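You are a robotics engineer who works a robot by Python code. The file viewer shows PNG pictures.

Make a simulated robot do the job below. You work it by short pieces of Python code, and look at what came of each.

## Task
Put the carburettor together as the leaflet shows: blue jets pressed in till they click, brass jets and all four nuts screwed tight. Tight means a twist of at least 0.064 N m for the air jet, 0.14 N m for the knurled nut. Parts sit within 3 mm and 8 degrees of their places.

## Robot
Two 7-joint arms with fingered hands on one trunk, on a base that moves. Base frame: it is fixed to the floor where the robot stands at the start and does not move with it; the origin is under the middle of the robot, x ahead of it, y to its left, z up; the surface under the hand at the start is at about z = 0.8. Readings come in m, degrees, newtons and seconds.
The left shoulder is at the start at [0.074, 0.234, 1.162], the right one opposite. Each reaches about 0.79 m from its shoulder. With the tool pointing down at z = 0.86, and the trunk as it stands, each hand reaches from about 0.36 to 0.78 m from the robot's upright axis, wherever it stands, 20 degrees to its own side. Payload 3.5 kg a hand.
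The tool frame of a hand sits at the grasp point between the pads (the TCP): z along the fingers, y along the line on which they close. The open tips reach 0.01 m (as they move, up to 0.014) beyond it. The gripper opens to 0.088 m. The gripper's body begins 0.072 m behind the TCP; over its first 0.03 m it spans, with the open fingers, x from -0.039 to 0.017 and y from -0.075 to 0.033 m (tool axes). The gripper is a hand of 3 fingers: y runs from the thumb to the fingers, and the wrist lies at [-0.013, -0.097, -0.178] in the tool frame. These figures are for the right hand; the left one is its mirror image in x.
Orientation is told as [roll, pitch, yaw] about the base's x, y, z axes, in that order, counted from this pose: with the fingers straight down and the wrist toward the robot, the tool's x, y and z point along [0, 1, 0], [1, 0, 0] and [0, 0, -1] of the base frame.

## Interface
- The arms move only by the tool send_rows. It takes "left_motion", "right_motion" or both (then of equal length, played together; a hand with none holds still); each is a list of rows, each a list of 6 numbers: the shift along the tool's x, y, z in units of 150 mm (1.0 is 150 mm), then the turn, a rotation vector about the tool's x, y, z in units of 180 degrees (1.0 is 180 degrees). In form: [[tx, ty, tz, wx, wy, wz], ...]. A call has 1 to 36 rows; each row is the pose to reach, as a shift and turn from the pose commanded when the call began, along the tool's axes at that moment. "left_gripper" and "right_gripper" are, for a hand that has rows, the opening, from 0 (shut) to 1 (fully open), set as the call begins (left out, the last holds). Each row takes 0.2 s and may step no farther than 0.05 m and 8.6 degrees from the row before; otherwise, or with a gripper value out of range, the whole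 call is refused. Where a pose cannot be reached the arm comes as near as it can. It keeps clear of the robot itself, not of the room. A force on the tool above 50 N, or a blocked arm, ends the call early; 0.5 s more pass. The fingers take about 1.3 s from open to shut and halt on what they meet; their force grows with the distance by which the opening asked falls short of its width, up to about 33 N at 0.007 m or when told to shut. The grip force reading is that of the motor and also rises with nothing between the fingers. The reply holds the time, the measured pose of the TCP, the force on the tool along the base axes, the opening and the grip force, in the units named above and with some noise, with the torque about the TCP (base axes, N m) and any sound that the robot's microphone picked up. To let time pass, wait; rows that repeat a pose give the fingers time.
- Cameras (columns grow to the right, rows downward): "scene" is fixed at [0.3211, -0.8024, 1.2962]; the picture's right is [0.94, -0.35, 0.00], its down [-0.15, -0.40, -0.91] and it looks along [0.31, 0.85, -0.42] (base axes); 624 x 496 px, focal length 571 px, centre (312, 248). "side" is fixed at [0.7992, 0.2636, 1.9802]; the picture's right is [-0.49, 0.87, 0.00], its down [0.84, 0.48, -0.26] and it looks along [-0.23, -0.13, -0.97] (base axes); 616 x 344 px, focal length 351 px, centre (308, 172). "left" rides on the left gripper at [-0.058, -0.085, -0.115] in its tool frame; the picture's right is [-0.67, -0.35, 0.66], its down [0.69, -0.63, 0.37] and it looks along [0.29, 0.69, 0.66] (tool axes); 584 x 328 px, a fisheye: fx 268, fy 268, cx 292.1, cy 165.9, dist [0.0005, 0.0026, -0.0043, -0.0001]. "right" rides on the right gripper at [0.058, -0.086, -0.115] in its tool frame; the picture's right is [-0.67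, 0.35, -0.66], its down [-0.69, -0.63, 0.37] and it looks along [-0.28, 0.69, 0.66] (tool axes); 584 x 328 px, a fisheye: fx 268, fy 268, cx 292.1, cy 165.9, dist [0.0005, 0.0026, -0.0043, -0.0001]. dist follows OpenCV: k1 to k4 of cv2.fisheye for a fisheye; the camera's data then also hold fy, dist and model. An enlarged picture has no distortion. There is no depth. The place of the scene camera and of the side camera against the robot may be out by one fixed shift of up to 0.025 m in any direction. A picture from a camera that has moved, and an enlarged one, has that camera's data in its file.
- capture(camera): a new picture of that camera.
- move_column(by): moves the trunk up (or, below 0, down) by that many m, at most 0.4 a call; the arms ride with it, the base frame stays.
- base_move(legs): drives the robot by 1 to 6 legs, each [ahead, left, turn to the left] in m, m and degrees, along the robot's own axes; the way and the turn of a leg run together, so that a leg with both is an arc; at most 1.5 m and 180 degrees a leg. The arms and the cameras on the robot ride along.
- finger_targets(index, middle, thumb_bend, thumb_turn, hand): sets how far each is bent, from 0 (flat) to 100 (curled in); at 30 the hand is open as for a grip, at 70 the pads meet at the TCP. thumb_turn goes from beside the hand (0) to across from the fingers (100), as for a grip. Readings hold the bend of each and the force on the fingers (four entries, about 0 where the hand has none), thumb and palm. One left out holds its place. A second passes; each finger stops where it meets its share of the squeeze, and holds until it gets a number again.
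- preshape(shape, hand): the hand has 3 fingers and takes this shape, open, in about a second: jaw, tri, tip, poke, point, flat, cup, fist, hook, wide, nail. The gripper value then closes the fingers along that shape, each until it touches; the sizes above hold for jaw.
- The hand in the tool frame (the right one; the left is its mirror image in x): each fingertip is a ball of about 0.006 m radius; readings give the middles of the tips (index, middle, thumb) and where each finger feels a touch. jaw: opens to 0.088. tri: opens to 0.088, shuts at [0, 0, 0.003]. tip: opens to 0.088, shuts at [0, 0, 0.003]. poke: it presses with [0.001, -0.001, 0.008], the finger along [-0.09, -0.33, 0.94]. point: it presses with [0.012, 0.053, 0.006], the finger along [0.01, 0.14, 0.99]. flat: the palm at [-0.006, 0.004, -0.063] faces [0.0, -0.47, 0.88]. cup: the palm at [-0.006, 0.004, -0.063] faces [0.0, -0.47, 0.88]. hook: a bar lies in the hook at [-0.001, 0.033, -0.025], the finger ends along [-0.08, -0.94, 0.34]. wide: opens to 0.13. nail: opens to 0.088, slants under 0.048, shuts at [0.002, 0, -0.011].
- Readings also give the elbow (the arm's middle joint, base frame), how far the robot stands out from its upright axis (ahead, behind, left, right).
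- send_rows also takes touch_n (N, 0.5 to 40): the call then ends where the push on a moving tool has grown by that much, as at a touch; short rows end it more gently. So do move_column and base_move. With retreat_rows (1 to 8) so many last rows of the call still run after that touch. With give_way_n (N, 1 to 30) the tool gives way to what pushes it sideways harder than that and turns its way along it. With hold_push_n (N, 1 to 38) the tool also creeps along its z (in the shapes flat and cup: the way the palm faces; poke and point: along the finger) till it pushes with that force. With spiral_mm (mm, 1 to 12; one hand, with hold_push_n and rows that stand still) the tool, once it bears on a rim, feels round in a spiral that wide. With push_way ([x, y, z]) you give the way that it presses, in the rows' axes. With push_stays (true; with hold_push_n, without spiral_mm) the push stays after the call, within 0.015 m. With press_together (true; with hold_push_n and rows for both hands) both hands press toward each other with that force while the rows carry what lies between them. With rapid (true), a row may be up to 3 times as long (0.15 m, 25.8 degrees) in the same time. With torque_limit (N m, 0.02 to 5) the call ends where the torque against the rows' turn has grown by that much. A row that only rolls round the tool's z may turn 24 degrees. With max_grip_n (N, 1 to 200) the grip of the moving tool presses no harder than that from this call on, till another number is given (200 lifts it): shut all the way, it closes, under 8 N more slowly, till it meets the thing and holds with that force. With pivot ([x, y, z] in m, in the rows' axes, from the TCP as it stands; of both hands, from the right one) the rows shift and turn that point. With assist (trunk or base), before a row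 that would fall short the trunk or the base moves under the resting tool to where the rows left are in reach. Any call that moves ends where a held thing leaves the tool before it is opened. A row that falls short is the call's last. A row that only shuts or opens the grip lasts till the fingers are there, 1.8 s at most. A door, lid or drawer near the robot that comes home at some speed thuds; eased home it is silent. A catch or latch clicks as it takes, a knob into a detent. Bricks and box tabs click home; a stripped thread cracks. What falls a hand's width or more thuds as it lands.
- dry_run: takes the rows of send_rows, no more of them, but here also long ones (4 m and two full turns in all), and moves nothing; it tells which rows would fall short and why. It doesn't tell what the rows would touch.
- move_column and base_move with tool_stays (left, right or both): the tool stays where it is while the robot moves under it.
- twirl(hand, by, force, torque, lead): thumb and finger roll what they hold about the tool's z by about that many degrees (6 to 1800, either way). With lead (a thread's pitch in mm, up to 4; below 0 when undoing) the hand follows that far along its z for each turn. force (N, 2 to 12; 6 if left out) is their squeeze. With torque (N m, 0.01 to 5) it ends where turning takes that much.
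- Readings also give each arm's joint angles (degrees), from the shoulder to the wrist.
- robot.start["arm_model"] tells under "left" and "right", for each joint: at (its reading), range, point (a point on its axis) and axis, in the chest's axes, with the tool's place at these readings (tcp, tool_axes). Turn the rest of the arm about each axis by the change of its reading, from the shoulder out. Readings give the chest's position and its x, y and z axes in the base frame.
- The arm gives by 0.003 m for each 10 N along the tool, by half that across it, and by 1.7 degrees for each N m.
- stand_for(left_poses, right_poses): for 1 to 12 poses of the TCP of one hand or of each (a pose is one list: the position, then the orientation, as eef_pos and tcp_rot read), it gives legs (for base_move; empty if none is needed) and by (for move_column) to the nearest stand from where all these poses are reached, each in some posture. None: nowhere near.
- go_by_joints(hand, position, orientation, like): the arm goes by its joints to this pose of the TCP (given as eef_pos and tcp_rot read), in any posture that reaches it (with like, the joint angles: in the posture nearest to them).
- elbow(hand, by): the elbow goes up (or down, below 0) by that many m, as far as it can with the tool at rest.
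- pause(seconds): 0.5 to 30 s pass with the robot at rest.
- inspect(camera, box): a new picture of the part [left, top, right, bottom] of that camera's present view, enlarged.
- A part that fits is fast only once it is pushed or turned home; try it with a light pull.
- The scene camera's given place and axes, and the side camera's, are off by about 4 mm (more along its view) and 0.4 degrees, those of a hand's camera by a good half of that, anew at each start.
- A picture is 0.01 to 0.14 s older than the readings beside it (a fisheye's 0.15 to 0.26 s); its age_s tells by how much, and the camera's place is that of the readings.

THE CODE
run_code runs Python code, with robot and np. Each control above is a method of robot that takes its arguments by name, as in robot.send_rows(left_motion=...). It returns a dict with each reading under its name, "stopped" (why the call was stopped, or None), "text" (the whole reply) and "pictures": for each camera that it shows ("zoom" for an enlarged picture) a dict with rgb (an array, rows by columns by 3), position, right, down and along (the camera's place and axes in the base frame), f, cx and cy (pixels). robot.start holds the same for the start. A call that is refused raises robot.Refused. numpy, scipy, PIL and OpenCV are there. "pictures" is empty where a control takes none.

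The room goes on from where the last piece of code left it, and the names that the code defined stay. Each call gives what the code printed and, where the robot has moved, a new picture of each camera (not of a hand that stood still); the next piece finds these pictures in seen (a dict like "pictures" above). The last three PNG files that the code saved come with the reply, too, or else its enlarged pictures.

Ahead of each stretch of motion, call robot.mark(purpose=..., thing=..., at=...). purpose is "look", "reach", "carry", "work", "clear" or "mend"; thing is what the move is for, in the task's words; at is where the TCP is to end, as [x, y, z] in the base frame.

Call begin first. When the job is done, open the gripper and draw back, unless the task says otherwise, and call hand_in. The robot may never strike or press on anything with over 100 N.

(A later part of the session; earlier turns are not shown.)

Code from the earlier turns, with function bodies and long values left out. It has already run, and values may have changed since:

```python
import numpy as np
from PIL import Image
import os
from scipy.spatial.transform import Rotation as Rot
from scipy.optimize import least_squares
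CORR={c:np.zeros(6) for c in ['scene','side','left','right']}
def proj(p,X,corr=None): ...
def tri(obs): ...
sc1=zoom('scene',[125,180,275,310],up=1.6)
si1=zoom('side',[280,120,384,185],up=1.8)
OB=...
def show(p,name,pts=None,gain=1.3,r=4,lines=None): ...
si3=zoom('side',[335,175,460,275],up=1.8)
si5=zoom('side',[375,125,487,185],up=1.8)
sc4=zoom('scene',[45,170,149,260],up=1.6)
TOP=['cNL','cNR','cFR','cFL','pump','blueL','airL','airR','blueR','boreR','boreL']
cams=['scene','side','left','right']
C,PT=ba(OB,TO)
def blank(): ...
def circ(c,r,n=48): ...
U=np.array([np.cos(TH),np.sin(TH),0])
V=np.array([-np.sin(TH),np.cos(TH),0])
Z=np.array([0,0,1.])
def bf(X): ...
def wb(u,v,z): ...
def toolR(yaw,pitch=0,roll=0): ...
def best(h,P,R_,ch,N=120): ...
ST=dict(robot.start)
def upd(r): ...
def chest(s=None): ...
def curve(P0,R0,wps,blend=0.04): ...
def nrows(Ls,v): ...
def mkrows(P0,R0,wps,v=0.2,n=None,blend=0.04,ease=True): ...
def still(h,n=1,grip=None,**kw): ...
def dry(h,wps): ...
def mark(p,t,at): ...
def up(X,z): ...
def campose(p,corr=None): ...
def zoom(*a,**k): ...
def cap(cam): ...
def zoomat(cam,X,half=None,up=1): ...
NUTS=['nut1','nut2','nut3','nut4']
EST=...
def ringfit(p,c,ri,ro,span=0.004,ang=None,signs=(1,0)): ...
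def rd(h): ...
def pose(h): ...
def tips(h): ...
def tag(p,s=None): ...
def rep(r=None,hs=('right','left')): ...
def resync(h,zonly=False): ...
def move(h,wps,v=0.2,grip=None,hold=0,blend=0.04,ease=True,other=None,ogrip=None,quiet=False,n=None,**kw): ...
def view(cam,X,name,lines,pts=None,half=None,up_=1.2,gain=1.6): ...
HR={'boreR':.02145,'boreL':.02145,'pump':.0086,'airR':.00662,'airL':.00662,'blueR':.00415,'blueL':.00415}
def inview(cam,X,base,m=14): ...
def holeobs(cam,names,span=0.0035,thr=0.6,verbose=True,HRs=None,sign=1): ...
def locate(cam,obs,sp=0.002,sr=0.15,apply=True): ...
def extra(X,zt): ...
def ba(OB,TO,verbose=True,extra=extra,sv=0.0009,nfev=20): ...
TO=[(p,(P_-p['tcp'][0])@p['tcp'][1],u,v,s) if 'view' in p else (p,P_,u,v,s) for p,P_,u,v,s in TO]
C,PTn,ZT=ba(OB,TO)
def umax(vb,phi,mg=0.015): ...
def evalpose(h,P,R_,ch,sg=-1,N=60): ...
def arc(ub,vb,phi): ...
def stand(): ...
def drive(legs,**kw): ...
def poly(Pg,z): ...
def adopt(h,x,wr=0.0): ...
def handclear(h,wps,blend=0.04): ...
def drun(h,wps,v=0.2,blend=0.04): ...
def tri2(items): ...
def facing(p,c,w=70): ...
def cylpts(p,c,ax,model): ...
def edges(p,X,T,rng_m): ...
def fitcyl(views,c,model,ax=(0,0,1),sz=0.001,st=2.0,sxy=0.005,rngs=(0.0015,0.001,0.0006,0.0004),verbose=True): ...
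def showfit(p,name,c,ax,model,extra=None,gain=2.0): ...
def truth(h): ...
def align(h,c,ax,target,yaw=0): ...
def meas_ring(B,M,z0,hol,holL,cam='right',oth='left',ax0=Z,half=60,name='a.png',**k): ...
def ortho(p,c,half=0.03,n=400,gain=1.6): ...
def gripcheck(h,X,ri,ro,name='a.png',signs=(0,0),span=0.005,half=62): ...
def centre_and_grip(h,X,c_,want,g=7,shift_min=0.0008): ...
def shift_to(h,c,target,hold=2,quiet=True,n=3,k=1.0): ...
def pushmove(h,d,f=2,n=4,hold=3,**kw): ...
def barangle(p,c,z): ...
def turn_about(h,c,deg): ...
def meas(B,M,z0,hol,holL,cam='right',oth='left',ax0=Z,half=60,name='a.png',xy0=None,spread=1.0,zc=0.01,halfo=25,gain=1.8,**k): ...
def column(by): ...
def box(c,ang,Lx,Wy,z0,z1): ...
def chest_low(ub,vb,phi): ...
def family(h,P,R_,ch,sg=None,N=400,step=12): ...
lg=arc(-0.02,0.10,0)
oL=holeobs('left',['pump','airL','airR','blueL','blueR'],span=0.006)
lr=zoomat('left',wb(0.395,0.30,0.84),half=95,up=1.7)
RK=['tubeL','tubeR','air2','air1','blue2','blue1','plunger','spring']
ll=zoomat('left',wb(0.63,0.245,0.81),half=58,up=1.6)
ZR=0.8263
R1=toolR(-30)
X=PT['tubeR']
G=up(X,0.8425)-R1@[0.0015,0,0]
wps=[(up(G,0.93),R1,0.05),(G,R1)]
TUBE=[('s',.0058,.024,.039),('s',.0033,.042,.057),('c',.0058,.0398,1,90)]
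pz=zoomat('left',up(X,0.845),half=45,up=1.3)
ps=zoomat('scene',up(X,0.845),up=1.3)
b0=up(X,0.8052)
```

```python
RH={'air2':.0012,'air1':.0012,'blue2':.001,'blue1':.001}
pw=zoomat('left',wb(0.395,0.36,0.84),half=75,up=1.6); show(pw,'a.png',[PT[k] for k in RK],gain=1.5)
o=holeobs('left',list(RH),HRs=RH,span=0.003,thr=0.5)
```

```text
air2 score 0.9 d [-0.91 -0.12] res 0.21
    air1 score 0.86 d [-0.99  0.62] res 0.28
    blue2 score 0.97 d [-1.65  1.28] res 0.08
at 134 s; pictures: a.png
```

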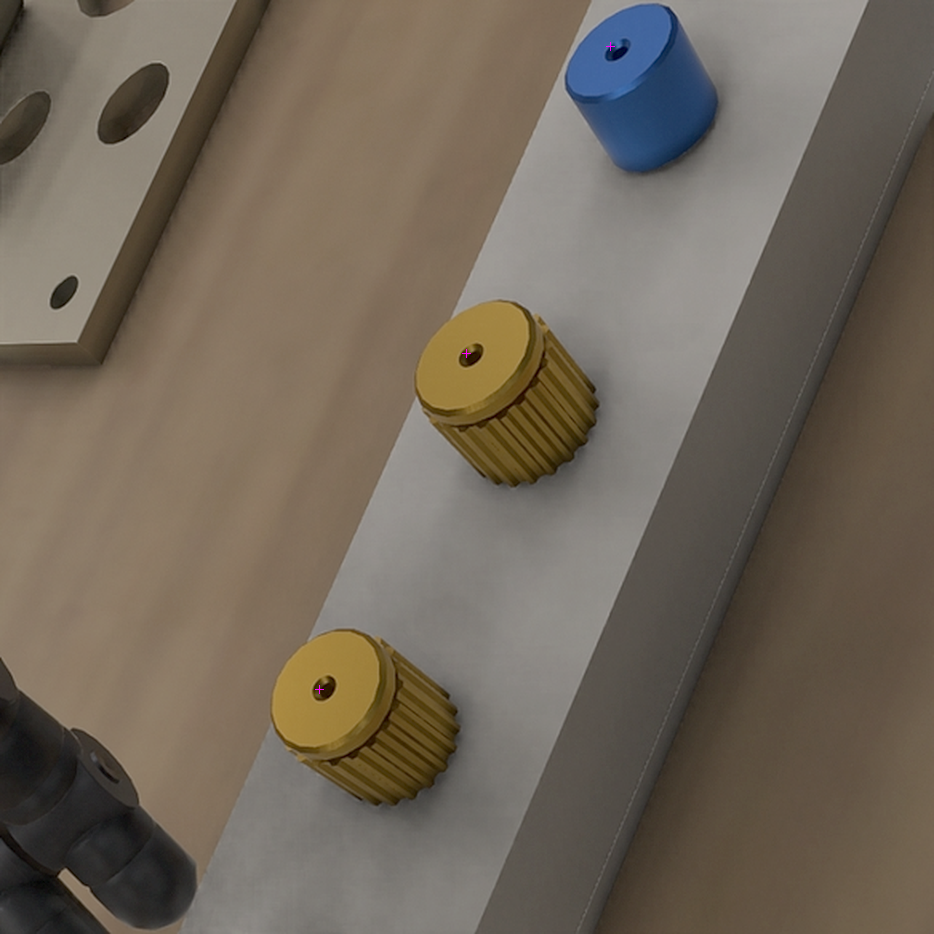

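```python
clk={'tubeL':((228,106),(1037,337)),'tubeR':((283,148),(909,314)),'air2':((357,290),(750,315)),'air1':((418,338),(624,292)),'blue2':((481,394),(497,272)),'blue1':((547,447),(372,249)),'plunger':((592,355),(275,194))}
for n,(a_,b_) in clk.items(): OB[n]=[(sc4,*a_),(si5,*b_)]
for n,uv in {'air2':(190,572),'air1':(263,524),'blue2':(340,473.5),'blue1':(423,421),'plunger':(497.5,344.5),'tubeL':(32,659)}.items(): OB[n].append((lr,*uv))
for n,uv in {'air2':(324,688),'air1':(470.5,355),'blue2':(617.5,50)}.items(): OB[n].append((pw,*uv))
OB['tubeR'].append((pz,169,279))
for n,t in oL.items(): OB[n].append(t)
OB['lidH1'].append((ll,476,218.5)); OB['lidH2'].append((ll,168.5,507)); OB['nut4'].append((ll,163,204))
OB['lidH3']=[(si3,696.5,103.5),(ll,453,869),(lr,182.5,280),(pw,64,292.5)]; OB['lidH4']=[(si3,468,63.5),(ll,859.5,541.5),(lr,360.5,136)]
# fingertips seen by the fixed camera, tied to that view's hand pose
VT=[(ps,pz,np.array(ST['left_fingertips'][2]),332,328,4),(ps,pz,np.array(ST['left_fingertips'][0]),469,328,4)]
TO+=[(pz,np.array(ST['left_fingertips'][0]),385,142,8),(pz,np.array(ST['left_fingertips'][1]),275,232,8)]
def ba(OB,TO,verbose=True,sv=0.0015,nfev=15):
    names=list(OB); X0=np.array([PT[n] if n in PT else tri(OB[n])[0] for n in names])
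    views=sorted({p['view'] for o in OB.values() for p,_,_ in o if 'view' in p}); keys=cams+views; nk=6*len(keys)
    grp={}
    for i,n in enumerate(names):
        for p,u,v in OB[n]:
            k=p.get('view',p['cam']); g=grp.setdefault(k,(dict(p,f=1.,cx=0.,cy=0.),[],[],[]))
            g[1].append(i); g[2].append(((u-p['cx'])/p['f'],(v-p['cy'])/p['f'])); g[3].append(min(p['f'],1300 if 'view' in p else 4000))
    it=[i for i,n in enumerate(names) if n in TOP]; inu=[i for i,n in enumerate(names) if n in NUTS]; il=[i for i,n in enumerate(names) if n.startswith('lidH')]
    def unpack(x): return {c:x[6*i:6*i+6] for i,c in enumerate(keys)}, x[nk:nk+3], x[nk+3], x[nk+4:].reshape(-1,3)
    def res(x,det=False):
        C,sh,zt,X=unpack(x); out=[];D=[]
        for k,(p,ii,uv,w) in grp.items():
            e=(proj(p,X[ii],C)-uv)*np.array(w)[:,None]; out.append(e.ravel())
            if det: D+=[(names[i],k,ee) for i,ee in zip(ii,e)]
        out+=[(X[it,2]-zt)/0.0001,(X[inu,2]-X[inu,2].mean())/0.0003,(X[il,2]-X[il,2].mean())/0.0002]
        for p,P,u,v,s in TO:
            if 'view' in p: e=proj(p,p['tcp'][0]+p['tcp'][1]@P,{p['cam']:C[p['cam']]})-[u,v]
            else: e=proj(p,P,C)-[u,v]; s=s*1.5
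            out.append(e/s); D.append(('tip',p['cam'],e/s*2))
        for p,q,P,u,v,s in VT:
            e=proj(p,q['tcp'][0]+C[q['view']][3:]+q['tcp'][1]@P,C)-[u,v]; out.append(e/s); D.append(('vtip',p['cam'],e/s*2))
        for c_,p in (('scene',sc1),('side',si1)):
            out+=[C[c_][:3]/np.radians(0.4),(p['R0']@C[c_][3:]-sh)/0.004]
        for c_ in ('left','right'): out+=[C[c_][:3]/np.radians(0.3),C[c_][3:]/0.003]
        for v_ in views: out+=[C[v_][:3]/np.radians(0.15),C[v_][3:]/sv]
        out+=[sh/0.012,extra(dict(zip(names,X)),zt)]
        out+=[(X[names.index(k)]-ANCH[k])/0.0003 for k in ANCH]
        return D if det else np.concatenate(out)
    x0=np.r_[np.concatenate([CORR.get(c,np.zeros(6)) for c in keys]),np.zeros(3),ZT,X0.ravel()]
    s=least_squares(res,x0,loss='soft_l1',f_scale=2,x_scale=0.001,max_nfev=nfev)
    C,sh,zt,X=unpack(s.x)
    if verbose:
        for c_ in keys: print(c_,np.degrees(C[c_][:3]).round(2),((bf(C[c_][3:]) if c_ in views else C[c_][3:])*1000).round(2))
        print('ztop',zt)
        for n,cm,e in res(s.x,True):
            if np.linalg.norm(e)>3: print('  ',n,cm,e.round(1))
    return C,dict(zip(names,X)),zt
ANCH={'pump':PT['pump'].copy()}
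old=dict(PT); C,PTn,ZT=ba(OB,TO); CORR.update(C); PT.update(PTn)
for n in RK[:-1]+['blueL','blueR','lidH1','lidH2','lidH3','lidH4','nut4']: print(n,bf(PT[n]),((PT[n]-old[n])*1000).round(1) if n in old else '')
P=truth('left'); print('tube in tool',(up(PT['tubeR'],0.845)-P)@R1*1000)
blank()
```

```text
scene [ 0.06 -0.04 -0.18] [ 0.44  8.67 -3.62]
side [-0.35 -0.06 -0.01] [-10.29  -6.07   7.71]
left [ 0.11 -0.04 -0.16] [-0.43 -1.21 -3.14]
right [-0.03  0.09  0.24] [-1.9   5.69  1.  ]
('left', 0.0) [-0.07 -0.03  0.06] [-0.4  -0.36  0.72]
('left', 18.0) [ 0.02  0.   -0.02] [-0.98  0.23  0.66]
('left', 130.9) [ 0.05 -0.04  0.07] [-0.71 -1.13  0.7 ]
('left', 134.4) [-0.03  0.03 -0.13] [-0.72  0.35  1.83]
('right', 0.0) [0.05 0.05 0.07] [-0.91 -0.34  0.13]
('right', 4.5) [-0.04  0.03  0.04] [ 0.03 -0.75 -0.12]
('right', 18.0) [-0.03 -0.06 -0.03] [ 0.42  0.81 -0.52]
ztop 0.9015011933588615
   boreR ('right', 0.0) [3.4 0.8]
   tip left [-2.7  4.2]
   vtip scene [1.1 3.3]
   vtip scene [0.3 3.8]
tubeL [0.3962 0.4688 0.8676] [ 0.2  0.2 -0.3]
tubeR [0.3961 0.4266 0.8673] [ 0.2  0.5 -0.4]
air2 [0.396  0.3836 0.8414] [0.4 0.1 0. ]
air1 [0.3959 0.3406 0.8413] [ 0.4  0.1 -0.1]
blue2 [0.3956 0.2977 0.8395] [ 0.2 -0.  -0.2]
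blue1 [0.3955 0.255  0.8394] [ 0.2  0.3 -0.3]
plunger [0.3956 0.2125 0.8754] [ 0.1  0.3 -0.2]
blueL [0.4964 0.061  0.9015] [ 0.1  0.1 -0.1]
blueR [ 0.4961 -0.0805  0.9015] [-0.  -0.  -0.1]
lidH1 [0.6866 0.1807 0.8096] [ 0.2  0.1 -0.2]
lidH2 [0.6858 0.3063 0.8096] [ 0.3  0.2 -0.4]
lidH3 [0.5303 0.3053 0.8095] 
lidH4 [0.531  0.1798 0.8095] 
nut4 [0.7823 0.2429 0.8148] [ 0.3  0.2 -0.1]
tube in tool [ 2.0875  0.8498 -0.6746]
at 134 s; pictures: z.png
```

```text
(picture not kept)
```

```python
EST['left']=(truth('left'),R1); X=PT['tubeR']
G=up(X,0.8422)-R1@[0.0018,0,0]
move('left',[(G,R1)],n=2,quiet=True)
r=still('left',1,grip=0,max_grip_n=7); print(ST['left_fingertips'])
OFF=np.array([0.0018,0,0.8422-0.8055])
R2=toolR(-30); B=PT['airR']; H=B+[0,0,0.006]-R2@OFF
P,R_=pose('left')
wps=[(up(P,0.93),R_,0.05),(wb(0.46,0.12,0.985),R2,0.08),(up(H,0.978),R2,0.022),(H,R2)]
drun('left',wps)
mark('carry','brass tube into the right well',H+[0,0,-0.03])
move('left',wps,v=0.15,hold=2)
o=holeobs('left',['pump','airR','blueR','airL','blueL'],span=0.005); x=locate('left',o,sr=0.08)
bt=pose('left')[0]+x[3:]+R2@OFF
TUBE=[('s',.0058,.002,.028),('s',.0033,.042,.057),('c',.0058,.0398,1,90),('c',.0058,0.0,1,80)]
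v1=zoomat('left',B+[0,0,0.03],half=55,up=1.4); v2=zoomat('scene',B+[0,0,0.03],up=1.3)
showfit(v1,'a.png',bt,Z,TUBE,[circ(B,HR['airR'])],1.5); showfit(v2,'b.png',bt,Z,TUBE,[circ(B,HR['airR'])],1.5)
```

```text
> left_mean force: [-0.07, 0.17, 0.33]
  > left_touch: [[-0.0032, 0.0065, 0.0046], [0.0057, 0.0045, 0.0027], [0.0003, -0.0045, 0.0032]]
  > right_touch: [[0.0, 0.0122, 0.0026], -, [0.0009, -0.0141, 0.0026]]
  > stops so far: 1
L t=136.5 est [0.3952 0.425  0.8422] rd-est [-0.1  2.2 -0.2] [-0.1 -0.1  0.3] F [-0.3, 0.7, 0.5] M [0.0, -0.01, 0.02] open 0.003 gf 4.8 ff [3.6, 1.2, 0.1, 0.1, 4.7, 0.1] q [ 54  94 -76 121  66 -27  35] elz 1.18
[[-0.0065, 0.0094, 0.004], [0.009, 0.0064, 0.0028], [0.0, -0.0105, 0.0031]]
17 rows: every row is in reach
leaflet clearance 0.164 at [ 0.495 -0.042  0.944] part 0 wrist-shoulder 0.302 0.491
  > left_mean force: [0.07, -0.13, -0.3]
  > left_touch: [[-0.003, 0.0055, 0.0029], [0.0057, 0.0049, 0.003], [0.0011, -0.0042, 0.004]]
  > right_touch: [[0.0, 0.0131, 0.003], -, [-0.0002, -0.0147, 0.0031]]
  > stops so far: 1
L t=142.0 est [ 0.4953 -0.0422  0.9442] rd-est [ 0.8 -0.2 -1.1] [-0.1 -0.1  0.3] F [1.0, 0.2, -1.7] M [0.0, -0.02, 0.01] open 0.004 gf 5.1 ff [4.4, 2.6, 0.0, 0.0, 4.7, 0.0] q [ 96  16 -78  80  78 -75  82] elz 1.15
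    airR score 0.71 d [-0.99  0.62] res 0.11
    blueR score 1.0 d [-1.1   0.56] res 0.05
    airL score 1.0 d [-0.67  0.81] res 0.04
  locate left dpos(bench) [ 1.13 -0.56 -0.3 ] drot [-0.03 -0.05 -0.11] res mm 0.1
at 142 s; pictures: scene, left, side, a.png, b.png
```

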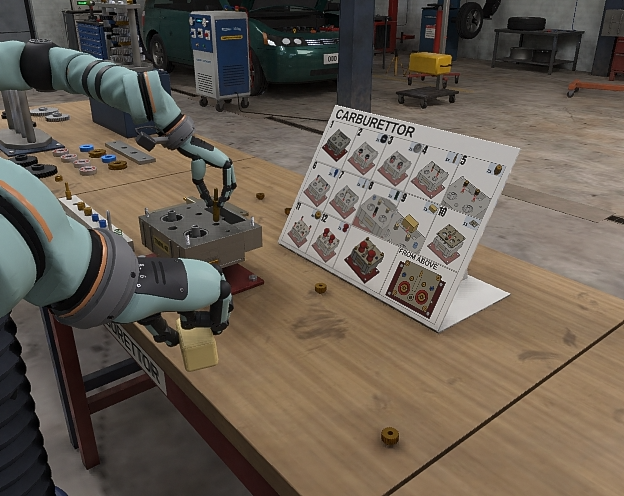

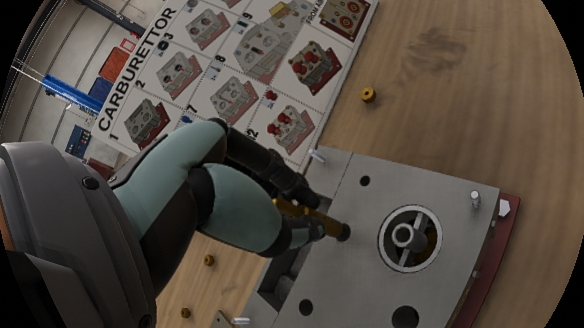

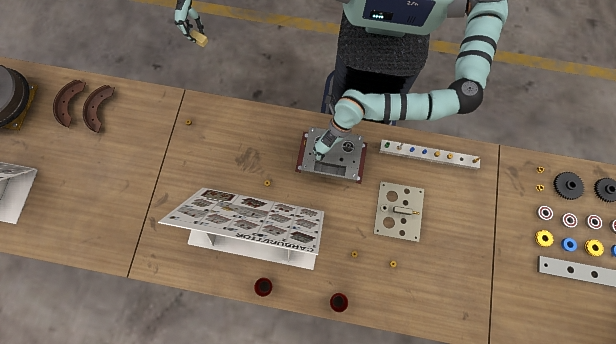

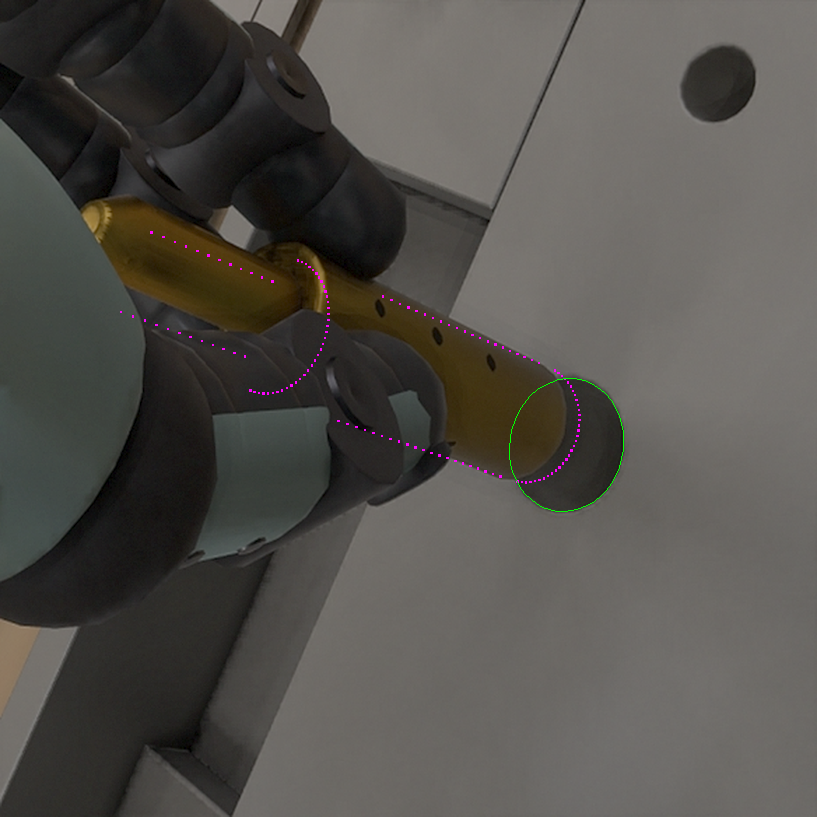

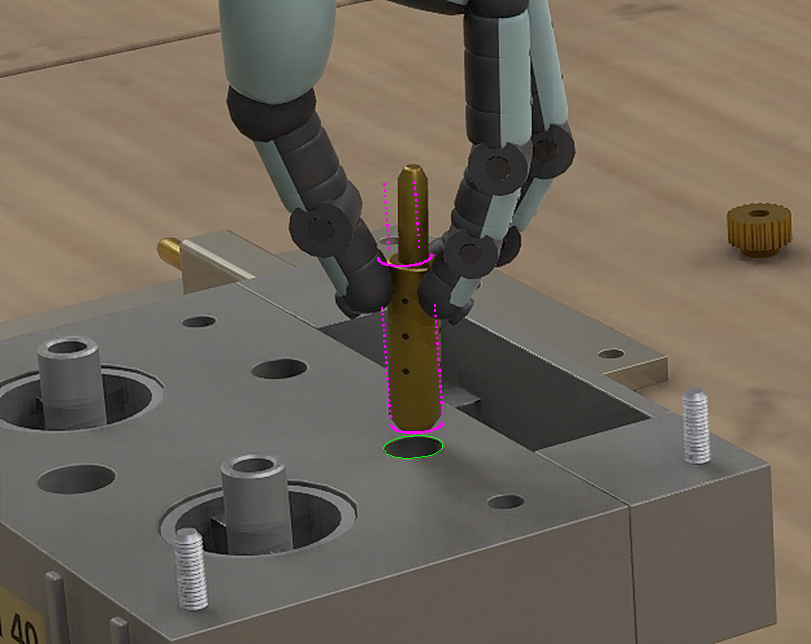

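```python
TUBE=[('s',.0058,.003,.026),('s',.0033,.042,.057),('c',.0058,.0398,1,60),('c',.0045,0.0,1,70),('c',.0017,.0618,0)]
def fitmulti(vs,c0,M,B,ax0=Z,spread=1.0,tilts=((0,0),),**k):
    out=[]
    for tu,tv in tilts:
      a0=ax0+np.radians(tu)*U+np.radians(tv)*V; a0/=np.linalg.norm(a0)
      for du,dv in [(0,0),(1,0),(-1,0),(0,1),(0,-1)]:
        c,ax=fitcyl(vs,c0+(du*U+dv*V)/1000*spread,M,ax=a0,verbose=False,**{'sz':0.001,'st':5,**k})
        sc=0
        for i,p in enumerate(vs):
            X,T=cylpts(p,c,ax,M[i] if isinstance(M,dict) else M); E,n,w,s=edges(p,X,T,0.0004); sc+=(w*(np.abs(((E-proj(p,X))*n).sum(1)/s)<0.0002)).sum()
        out.append((sc,c,ax))
    out.sort(key=lambda t:-t[0])
    for sc,c,ax in out[:3]: print('   score',round(sc),'part-hole mm',(bf(c-B)*1000).round(2),'tilt',np.degrees(bf(ax)[:2]).round(1))
    return out[0][1],out[0][2]
def both(vs,name,c,ax,M,extra=None,gain=1.5,crop=None):
    ims=[]
    for i,p in enumerate(vs):
        showfit(p,'t.png',c,ax,M[i] if isinstance(M,dict) else M,extra,gain); im=Image.open('t.png').copy()
        uv=proj(p,c+ax*(crop[0] if crop else 0.015)); s=p['f']/np.linalg.norm(c-campose(p)[1])*(crop[1] if crop else 0.035)
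        ims.append(im.crop((int(uv[0]-s),int(uv[1]-s),int(uv[0]+s),int(uv[1]+s))).resize((500,500),Image.LANCZOS))
    os.remove('t.png'); W=Image.new('RGB',(500*len(ims),500))
    for i,im in enumerate(ims): W.paste(im,(500*i,0))
    W.save(name)
c,ax=fitmulti([v1,v2],bt,TUBE,B,tilts=((1,-3),(2,-2)))
both([v1,v2],'a.png',c,ax,TUBE,[circ(B,HR['airR'])],crop=(0.025,0.042))
```

```text
score 272 part-hole mm [ 1.08 -0.21  5.25] tilt [ 1.9 -2.4]
   score 272 part-hole mm [ 1.08 -0.22  5.26] tilt [ 2.  -2.4]
   score 269 part-hole mm [ 1.09 -0.21  5.25] tilt [ 1.9 -2.4]
at 142 s; pictures: a.png
```

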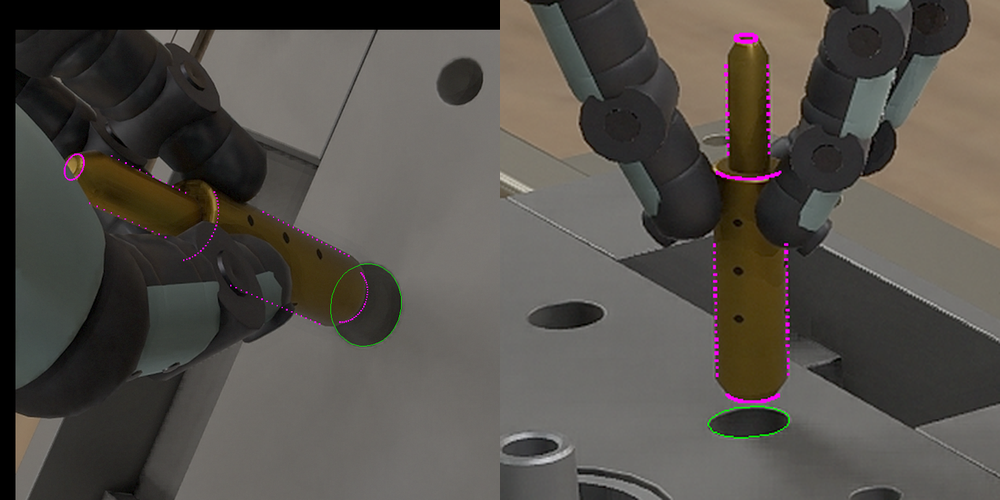

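```python
def insert(h,c,ax,B,depth,grip_h,touch=3,v=0.02,hold=0):
    P=truth(h); R_=pose(h)[1]; EST[h]=(P,R_)
    d1=(B-c)*[1,1,0]; gap=c[2]-B[2]; d2=-ax*[1,1,0]*min(grip_h,depth*1.4)
    w=[(P+d1+[0,0,-max(gap-0.001,0.0005)],R_,0.001),(P+d1+[0,0,-gap-0.003],R_,0.001),(P+d1+d2+[0,0,-gap-depth],R_)]
    P0=P.copy(); r=move(h,w,v=v,touch_n=touch,hold=hold,quiet=True)
    if r['stopped']:   # place on the path from the reading
        z=ST[h+'_eef_pos'][2]; zs=[x[0][2] for x in w][::-1]+[P0[2]]; pts=np.array([x[0] for x in w][::-1]+[P0])
        EST[h]=(np.array([np.interp(z,zs,pts[:,k]) for k in range(3)]),R_)
    else: rep(r,(h,))
    return r
r=insert('left',c,ax,B,0.024,0.034)
if not r['stopped']:
    mark('clear','brass tube in the right well',pose('left')[0]+[0,0,0.05])
    still('left',2,grip=0.027)
v1=zoomat('left',B+[0,0,0.005],half=40,up=1.2); v2=zoomat('scene',B+[0,0,0.01],half=35,up=1.2); show(v1,'a.png',gain=1.6); show(v2,'b.png',gain=1.5)
```

```text
> left_touch: [[-0.0033, 0.0059, 0.0042], [0.0057, 0.0053, 0.0027], [0.0018, -0.0038, 0.002]]
  > right_touch: [[-0.0002, 0.0123, 0.0032], -, [-0.0002, -0.0157, 0.0029]]
  > stops so far: 1
L t=144.3 est [ 0.4942 -0.0411  0.9147] rd-est [-0.7 -0.2 -1.3] [-0.1 -0.1  0.3] F [1.2, -0.4, 0.2] M [-0.03, -0.02, 0.01] open 0.0037 gf 4.8 ff [4.8, 3.1, 0.0, 0.1, 4.0, 0.1] q [ 94  16 -79  80  74 -73  83] elz 1.13
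  > left_mean force: [0.29, 0.0, -0.09]
  > right_touch: [[0.0005, 0.0133, 0.003], -, [0.0002, -0.0149, 0.0037]]
  > stops so far: 1
L t=146.1 est [ 0.4942 -0.0411  0.9147] rd-est [-1.1 -0.1 -1.1] [-0.1 -0.1  0.3] F [-0.7, -0.6, 0.5] M [0.0, 0.01, -0.01] open 0.0252 gf 0.0 ff [0.1, 0.0, 0.1, 0.0, 0.0, 0.1] q [ 94  16 -79  80  74 -73  83] elz 1.13
at 146 s; pictures: scene, left, side, a.png, b.png
```

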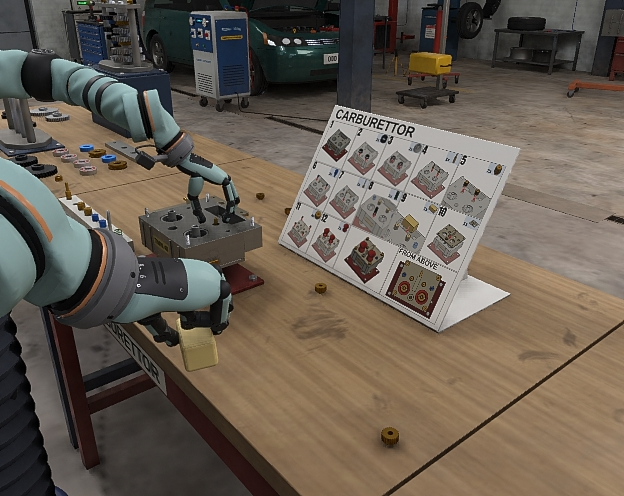

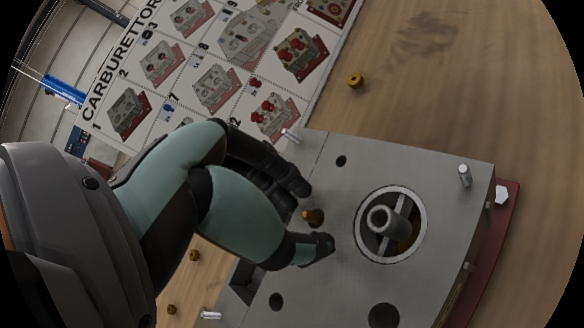

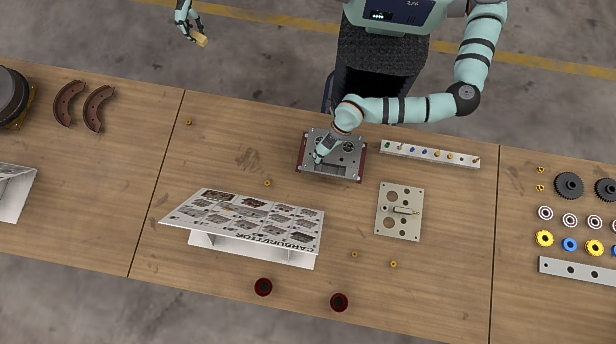

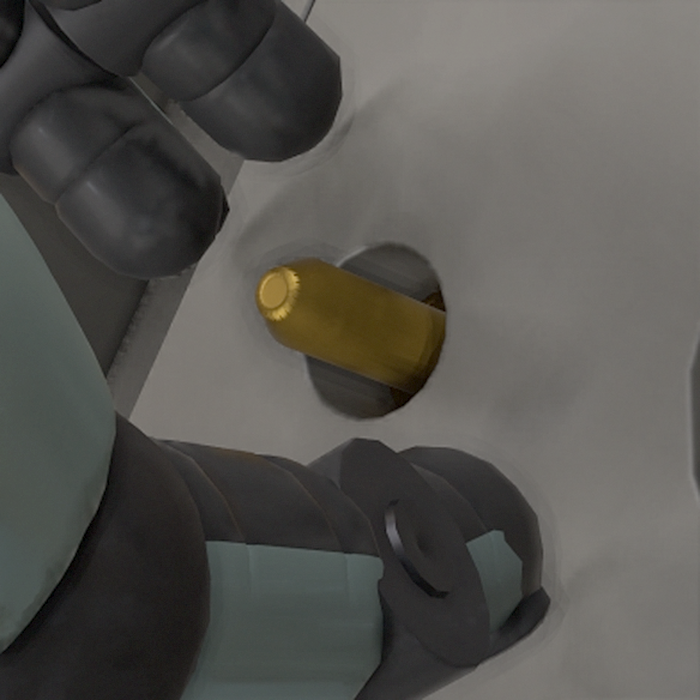

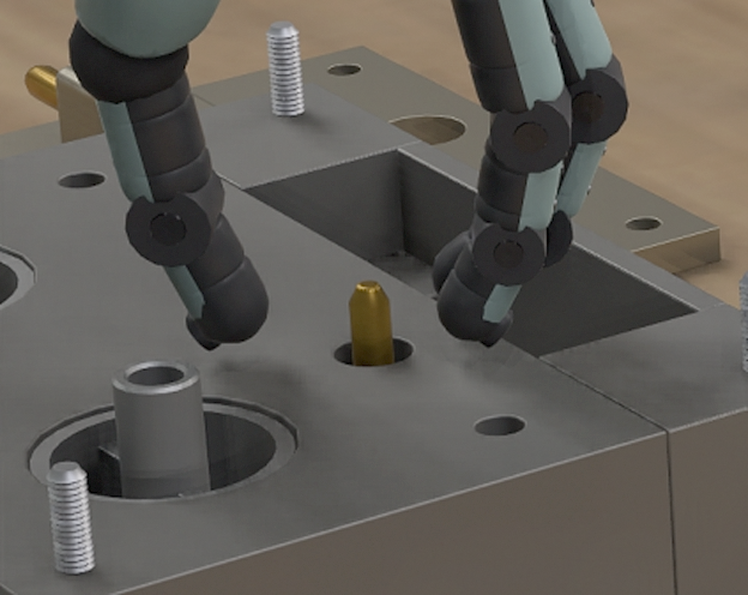

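```python
X=PT['tubeL']; G=up(X,0.8415)-R1@[0.0018,0,0]
P,R_=pose('left')
wps=[(up(P,0.955),R_,0.03),(wb(0.42,0.3,0.96),R1,0.1),(up(G,0.92),R1,0.04),(G,R1)]
drun('left',wps)
mark('reach','second brass tube (step 4)',G)
move('left',wps,v=0.2,grip=0.027,hold=2)
RH={'air2':.0011,'air1':.0011,'blue2':.0009,'blue1':.0009}
def racklocate(names):
    o=holeobs('left',names,HRs=RH,span=0.004,thr=0.5); return locate('left',o,sr=0.08)
x=racklocate(['air2','air1','blue2'])
pz=zoomat('left',up(X,0.845),half=45,up=1.3)
TR=[('s',.0058,.026,.039),('s',.0033,.042,.057),('c',.0058,.0398,1,90),('c',.0017,.0618,0)]
c,ax=fitmulti([pz],up(X,0.8055),TR,up(X,0.8055),sz=0.0003,st=0.7); showfit(pz,'a.png',c,ax,TR,gain=1.5)
print('tube in tool',(c+ax*0.034-truth('left'))@R1*1000)
```

```text
18 rows: every row is in reach
leaflet clearance 0.15 at [ 0.494 -0.041  0.915] part 0 wrist-shoulder 0.301 0.49
  > left_mean force: [0.21, 0.07, -0.17]
  > right_touch: [[0.0004, 0.0132, 0.0026], -, [0.0008, -0.0151, 0.0032]]
  > stops so far: 1
L t=150.7 est [0.3953 0.4672 0.8415] rd-est [-1.6  2.1 -1.7] [0.  0.  0.1] F [-0.2, 0.1, -0.3] M [0.0, 0.0, -0.01] open 0.0252 gf 0.0 ff [0.1, 0.1, 0.1, 0.1, 0.1, 0.0] q [ 56  98 -81 116  82 -20  14] elz 1.19
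    air2 score 0.93 d [ 0.74 -1.12] res 0.13
    air1 score 0.96 d [ 1.01 -0.76] res 0.12
  locate left dpos(bench) [-1.82  1.89  1.18] drot [0.01 0.02 0.05] res mm 0.1
   score 125 part-hole mm [ 1.4   0.87 -0.07] tilt [-1.2 -0.5]
   score 125 part-hole mm [ 1.39  0.87 -0.06] tilt [-1.2 -0.5]
   score 123 part-hole mm [ 1.53  0.8  -0.05] tilt [-0.7 -0.4]
tube in tool [1.9348 2.8351 3.2599]
at 151 s; pictures: scene, left, side, a.png
```

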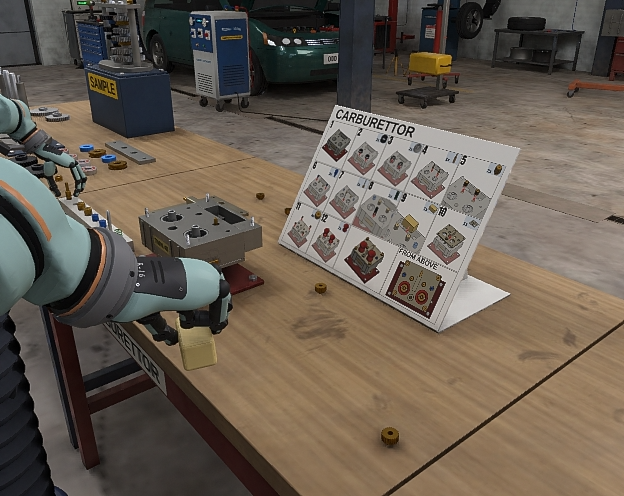

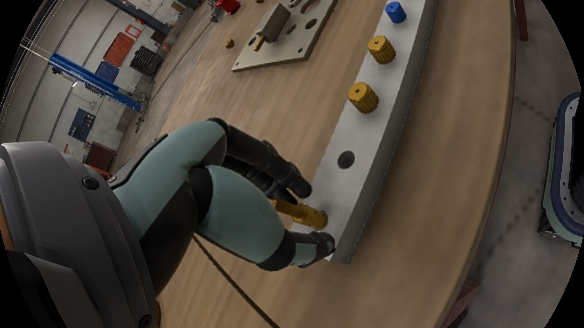

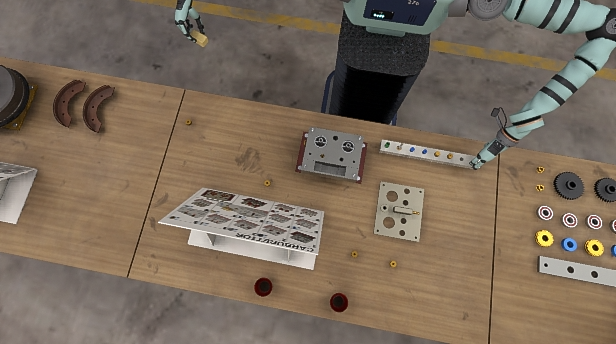

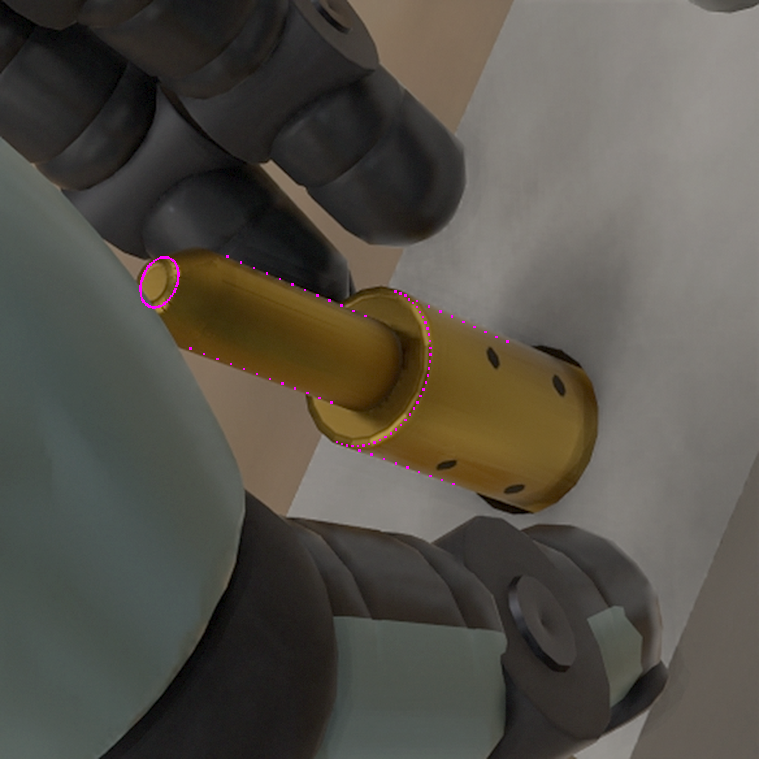

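```python
EST['left']=(truth('left'),R1); Xc=c+ax*0.034
G=up(Xc,0.8422)-R1@[0.0018,0,0]
move('left',[(G,R1)],n=2,quiet=True)
r=still('left',1,grip=0,max_grip_n=7)
B=PT['airL']; H=B+[0,0,0.005]-R2@OFF
P,R_=pose('left')
wps=[(up(P,0.93),R_,0.05),(wb(0.45,0.17,0.985),R2,0.08),(up(H,0.978),R2,0.022),(H,R2)]
mark('carry','brass tube into the left well',H+[0,0,-0.03])
move('left',wps,v=0.17,hold=2)
def hover_fit(h,B,OFF,M,holes,tilts=((0,0),),crop=(0.025,0.042),zc=0.03,half=55,name='a.png',r=None,use_scene=True,**k):
    o=holeobs(h,holes,span=0.005,verbose=False); print('   holes',list(o)); x=locate(h,o,sr=0.08)
    bt=pose(h)[0]+x[3:]+pose(h)[1]@OFF
    vs=[zoomat(h,B+[0,0,zc],half=half,up=1.4)]+([zoomat('scene',B+[0,0,zc],up=1.3)] if use_scene else [])
    c,ax=fitmulti(vs,bt,M,B,tilts=tilts,**k); both(vs,name,c,ax,M,[circ(B,r)] if r else None,crop=crop); return c,ax,vs
c,ax,vs=hover_fit('left',B,OFF,TUBE,['pump','blueR','airL','blueL'],tilts=((0,0),(2,-2.5)),r=HR['airL'])
```

```text
> left_mean force: [0.08, -0.15, 0.29]
  > left_touch: [[-0.0008, 0.0007, 0.0046], [0.0073, 0.0037, 0.0032], [0.0017, -0.0068, 0.0033]]
  > right_touch: [[0.0002, 0.0131, 0.0025], -, [0.001, -0.0149, 0.0034]]
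  > stops so far: 1
L t=152.7 est [0.396  0.4678 0.8422] rd-est [-0.4  0.9 -1. ] [0.  0.  0.1] F [-0.2, -0.2, -0.7] M [0.01, 0.01, 0.0] open 0.0018 gf 5.2 ff [3.5, 2.1, 0.0, 0.0, 4.0, 0.1] q [ 56  97 -81 116  82 -20  15] elz 1.19
STOPPED: stopped in row 5 (left hand): the held thing left the tool; the commanded pose is now the measured one
  > right_touch: [[0.0009, 0.0127, 0.0035], -, [0.0016, -0.0149, 0.0033]]
  > stops so far: 1
  > stopped in row 5 (left hand): the held thing left the tool; the commanded pose is now the measured one
L t=154.0 est [0.3972 0.4657 0.9012] rd-est [0. 0. 0.] [0. 0. 0.] F [-0.1, 0.7, -0.9] M [0.04, -0.01, 0.01] open 0.0001 gf 7.1 ff [0.0, 0.0, 0.0, 0.0, 0.0, 0.1] q [ 61 104 -77 121  96 -28  11] elz 1.22
   holes []
Traceback (most recent call last):
  File "code104", line 16, in <module>
    c,ax,vs=hover_fit('left',B,OFF,TUBE,['pump','blueR','airL','blueL'],tilts=((0,0),(2,-2.5)),r=HR['airL'])
            ~~~~~~~~~^^^^^^^^^^^^^^^^^^^^^^^^^^^^^^^^^^^^^^^^^^^^^^^^^^^^^^^^^^^^^^^^^^^^^^^^^^^^^^^^^^^^^^^
  File "code104", line 12, in hover_fit
    o=holeobs(h,holes,span=0.005,verbose=False); print('   holes',list(o)); x=locate(h,o,sr=0.08)
                                                                              ~~~~~~^^^^^^^^^^^^^
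  File "code36", line 19, in locate
    view=next(iter(obs.values()))[0]['view']; C=dict(CORR)
         ~~~~^^^^^^^^^^^^^^^^^^^^
StopIteration
at 154 s; pictures: scene, left, side
```

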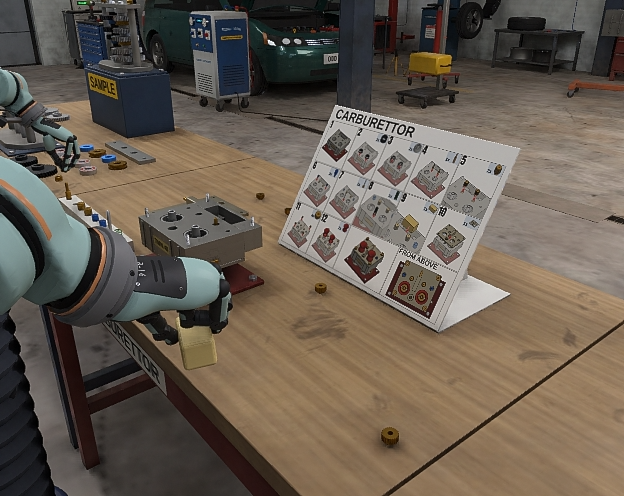

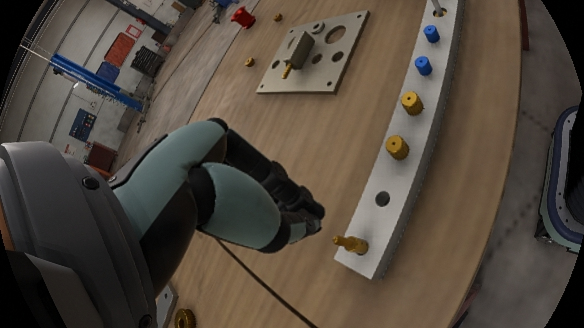

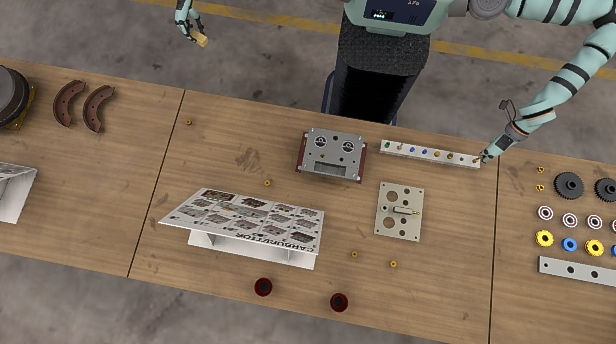

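```python
EST['left']=(pose('left')[0],R1)
x=racklocate(['air2','air1','blue2']); EST['left']=(truth('left'),R1)
pz=zoomat('left',up(X,0.845),half=35,up=1.3); c,ax=fitmulti([pz],up(X,0.8055),TR,up(X,0.8055),sz=0.0003,st=0.7)
Xc=c+ax*0.032; G=up(Xc,0.8395)-R1@[0.0018,0,0]
mark('mend','second brass tube that slid out of the fingers',G)
still('left',1,grip=0.027)
move('left',[(G+[0,0,0.04],R1,0.01),(G,R1)],v=0.08,hold=2)
x=racklocate(['air2','air1','blue2'])
pz=zoomat('left',up(X,0.845),half=45,up=1.3)
c,ax=fitmulti([pz],up(X,0.8055),TR,up(X,0.8055),sz=0.0003,st=0.7); showfit(pz,'a.png',c,ax,TR,gain=1.5)
print('tube in tool',(c+ax*0.031-truth('left'))@R1*1000)
ps=zoomat('scene',up(X,0.845),half=30,up=1.2); show(ps,'b.png',tips('left')+x[3:],gain=1.5)
```

```text
air2 score 0.29 d [-4.3  -1.33] res 0.2
    air1 score 0.26 d [4.66 2.66] res 0.14
    blue2 score 0.36 d [2.91 1.89] res 0.13
Traceback (most recent call last):
  File "code105", line 3, in <module>
    x=racklocate(['air2','air1','blue2']); EST['left']=(truth('left'),R1)
  File "code103", line 10, in racklocate
    o=holeobs('left',names,HRs=RH,span=0.004,thr=0.5); return locate('left',o,sr=0.08)
                                                              ~~~~~~^^^^^^^^^^^^^^^^^^
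  File "code36", line 19, in locate
    view=next(iter(obs.values()))[0]['view']; C=dict(CORR)
         ~~~~^^^^^^^^^^^^^^^^^^^^
StopIteration
at 154 s; pictures: 869_zoom.png, 871_zoom.png, 873_zoom.png
```

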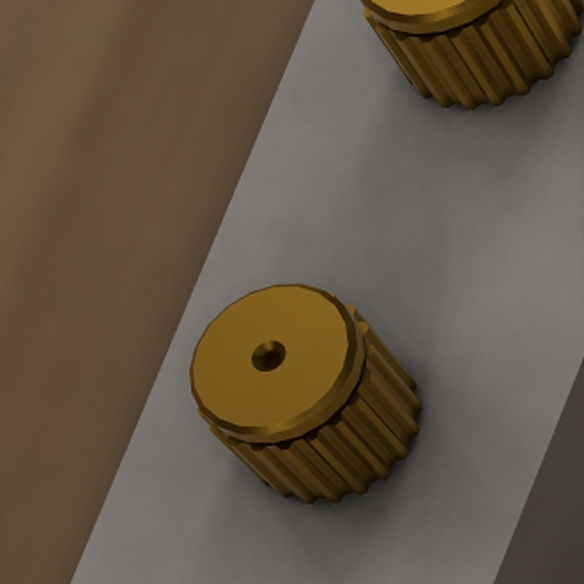

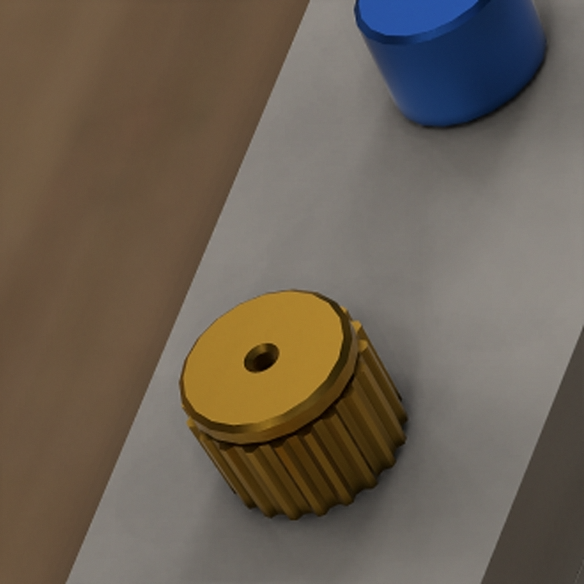

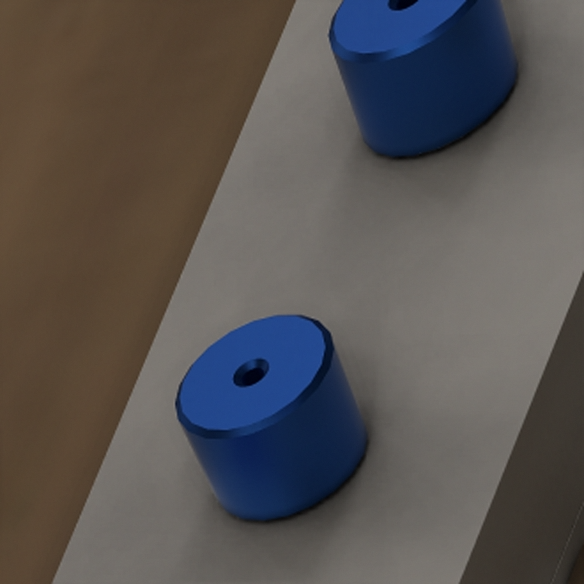

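```python
G=up(Xc,0.8395)-R1@[0.0018,0,0]
mark('mend','second brass tube that slid out of the fingers',G)
move('left',[(G+[0,0,0.05],R1,0.01),(G,R1)],v=0.06,grip=0.027,hold=2)
x=racklocate(['air2','air1','blue2'])
pz=zoomat('left',up(X,0.845),half=45,up=1.3)
c,ax=fitmulti([pz],up(X,0.8055),TR,up(X,0.8055),sz=0.0003,st=0.7); showfit(pz,'a.png',c,ax,TR,gain=1.5)
print('tube in tool',(c+ax*0.031-truth('left'))@R1*1000)
ps=zoomat('scene',up(X,0.845),half=30,up=1.2); show(ps,'b.png',tips('left')+x[3:],gain=1.5)
```

```text
> left_mean force: [0.45, 0.25, 0.12]
  > right_touch: [[-0.0001, 0.013, 0.0037], -, [0.0015, -0.0148, 0.0034]]
  > stops so far: 1
L t=156.2 est [0.396  0.4678 0.8395] rd-est [ 0.5 -1.1 -1.7] [0.  0.  0.1] F [-1.1, 0.3, 0.4] M [-0.03, 0.0, 0.02] open 0.0276 gf 0.0 ff [0.0, 0.1, 0.1, 0.0, 0.1, 0.0] q [ 55  97 -79 116  81 -21  16] elz 1.19
    air2 score 0.94 d [-1.45  4.16] res 0.12
    air1 score 0.96 d [-1.18  4.4 ] res 0.13
  locate left dpos(bench) [ 0.47 -3.46  1.07] drot [0.02 0.03 0.03] res mm 0.09
   score 73 part-hole mm [0.44 0.2  0.14] tilt [ 0.1 -0. ]
   score 72 part-hole mm [0.42 0.2  0.14] tilt [ 0.1 -0. ]
   score 72 part-hole mm [0.43 0.18 0.13] tilt [ 0.1 -0. ]
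tube in tool [ 4.0978 -2.1349  3.9374]
at 156 s; pictures: scene, left, side, a.png, b.png
```

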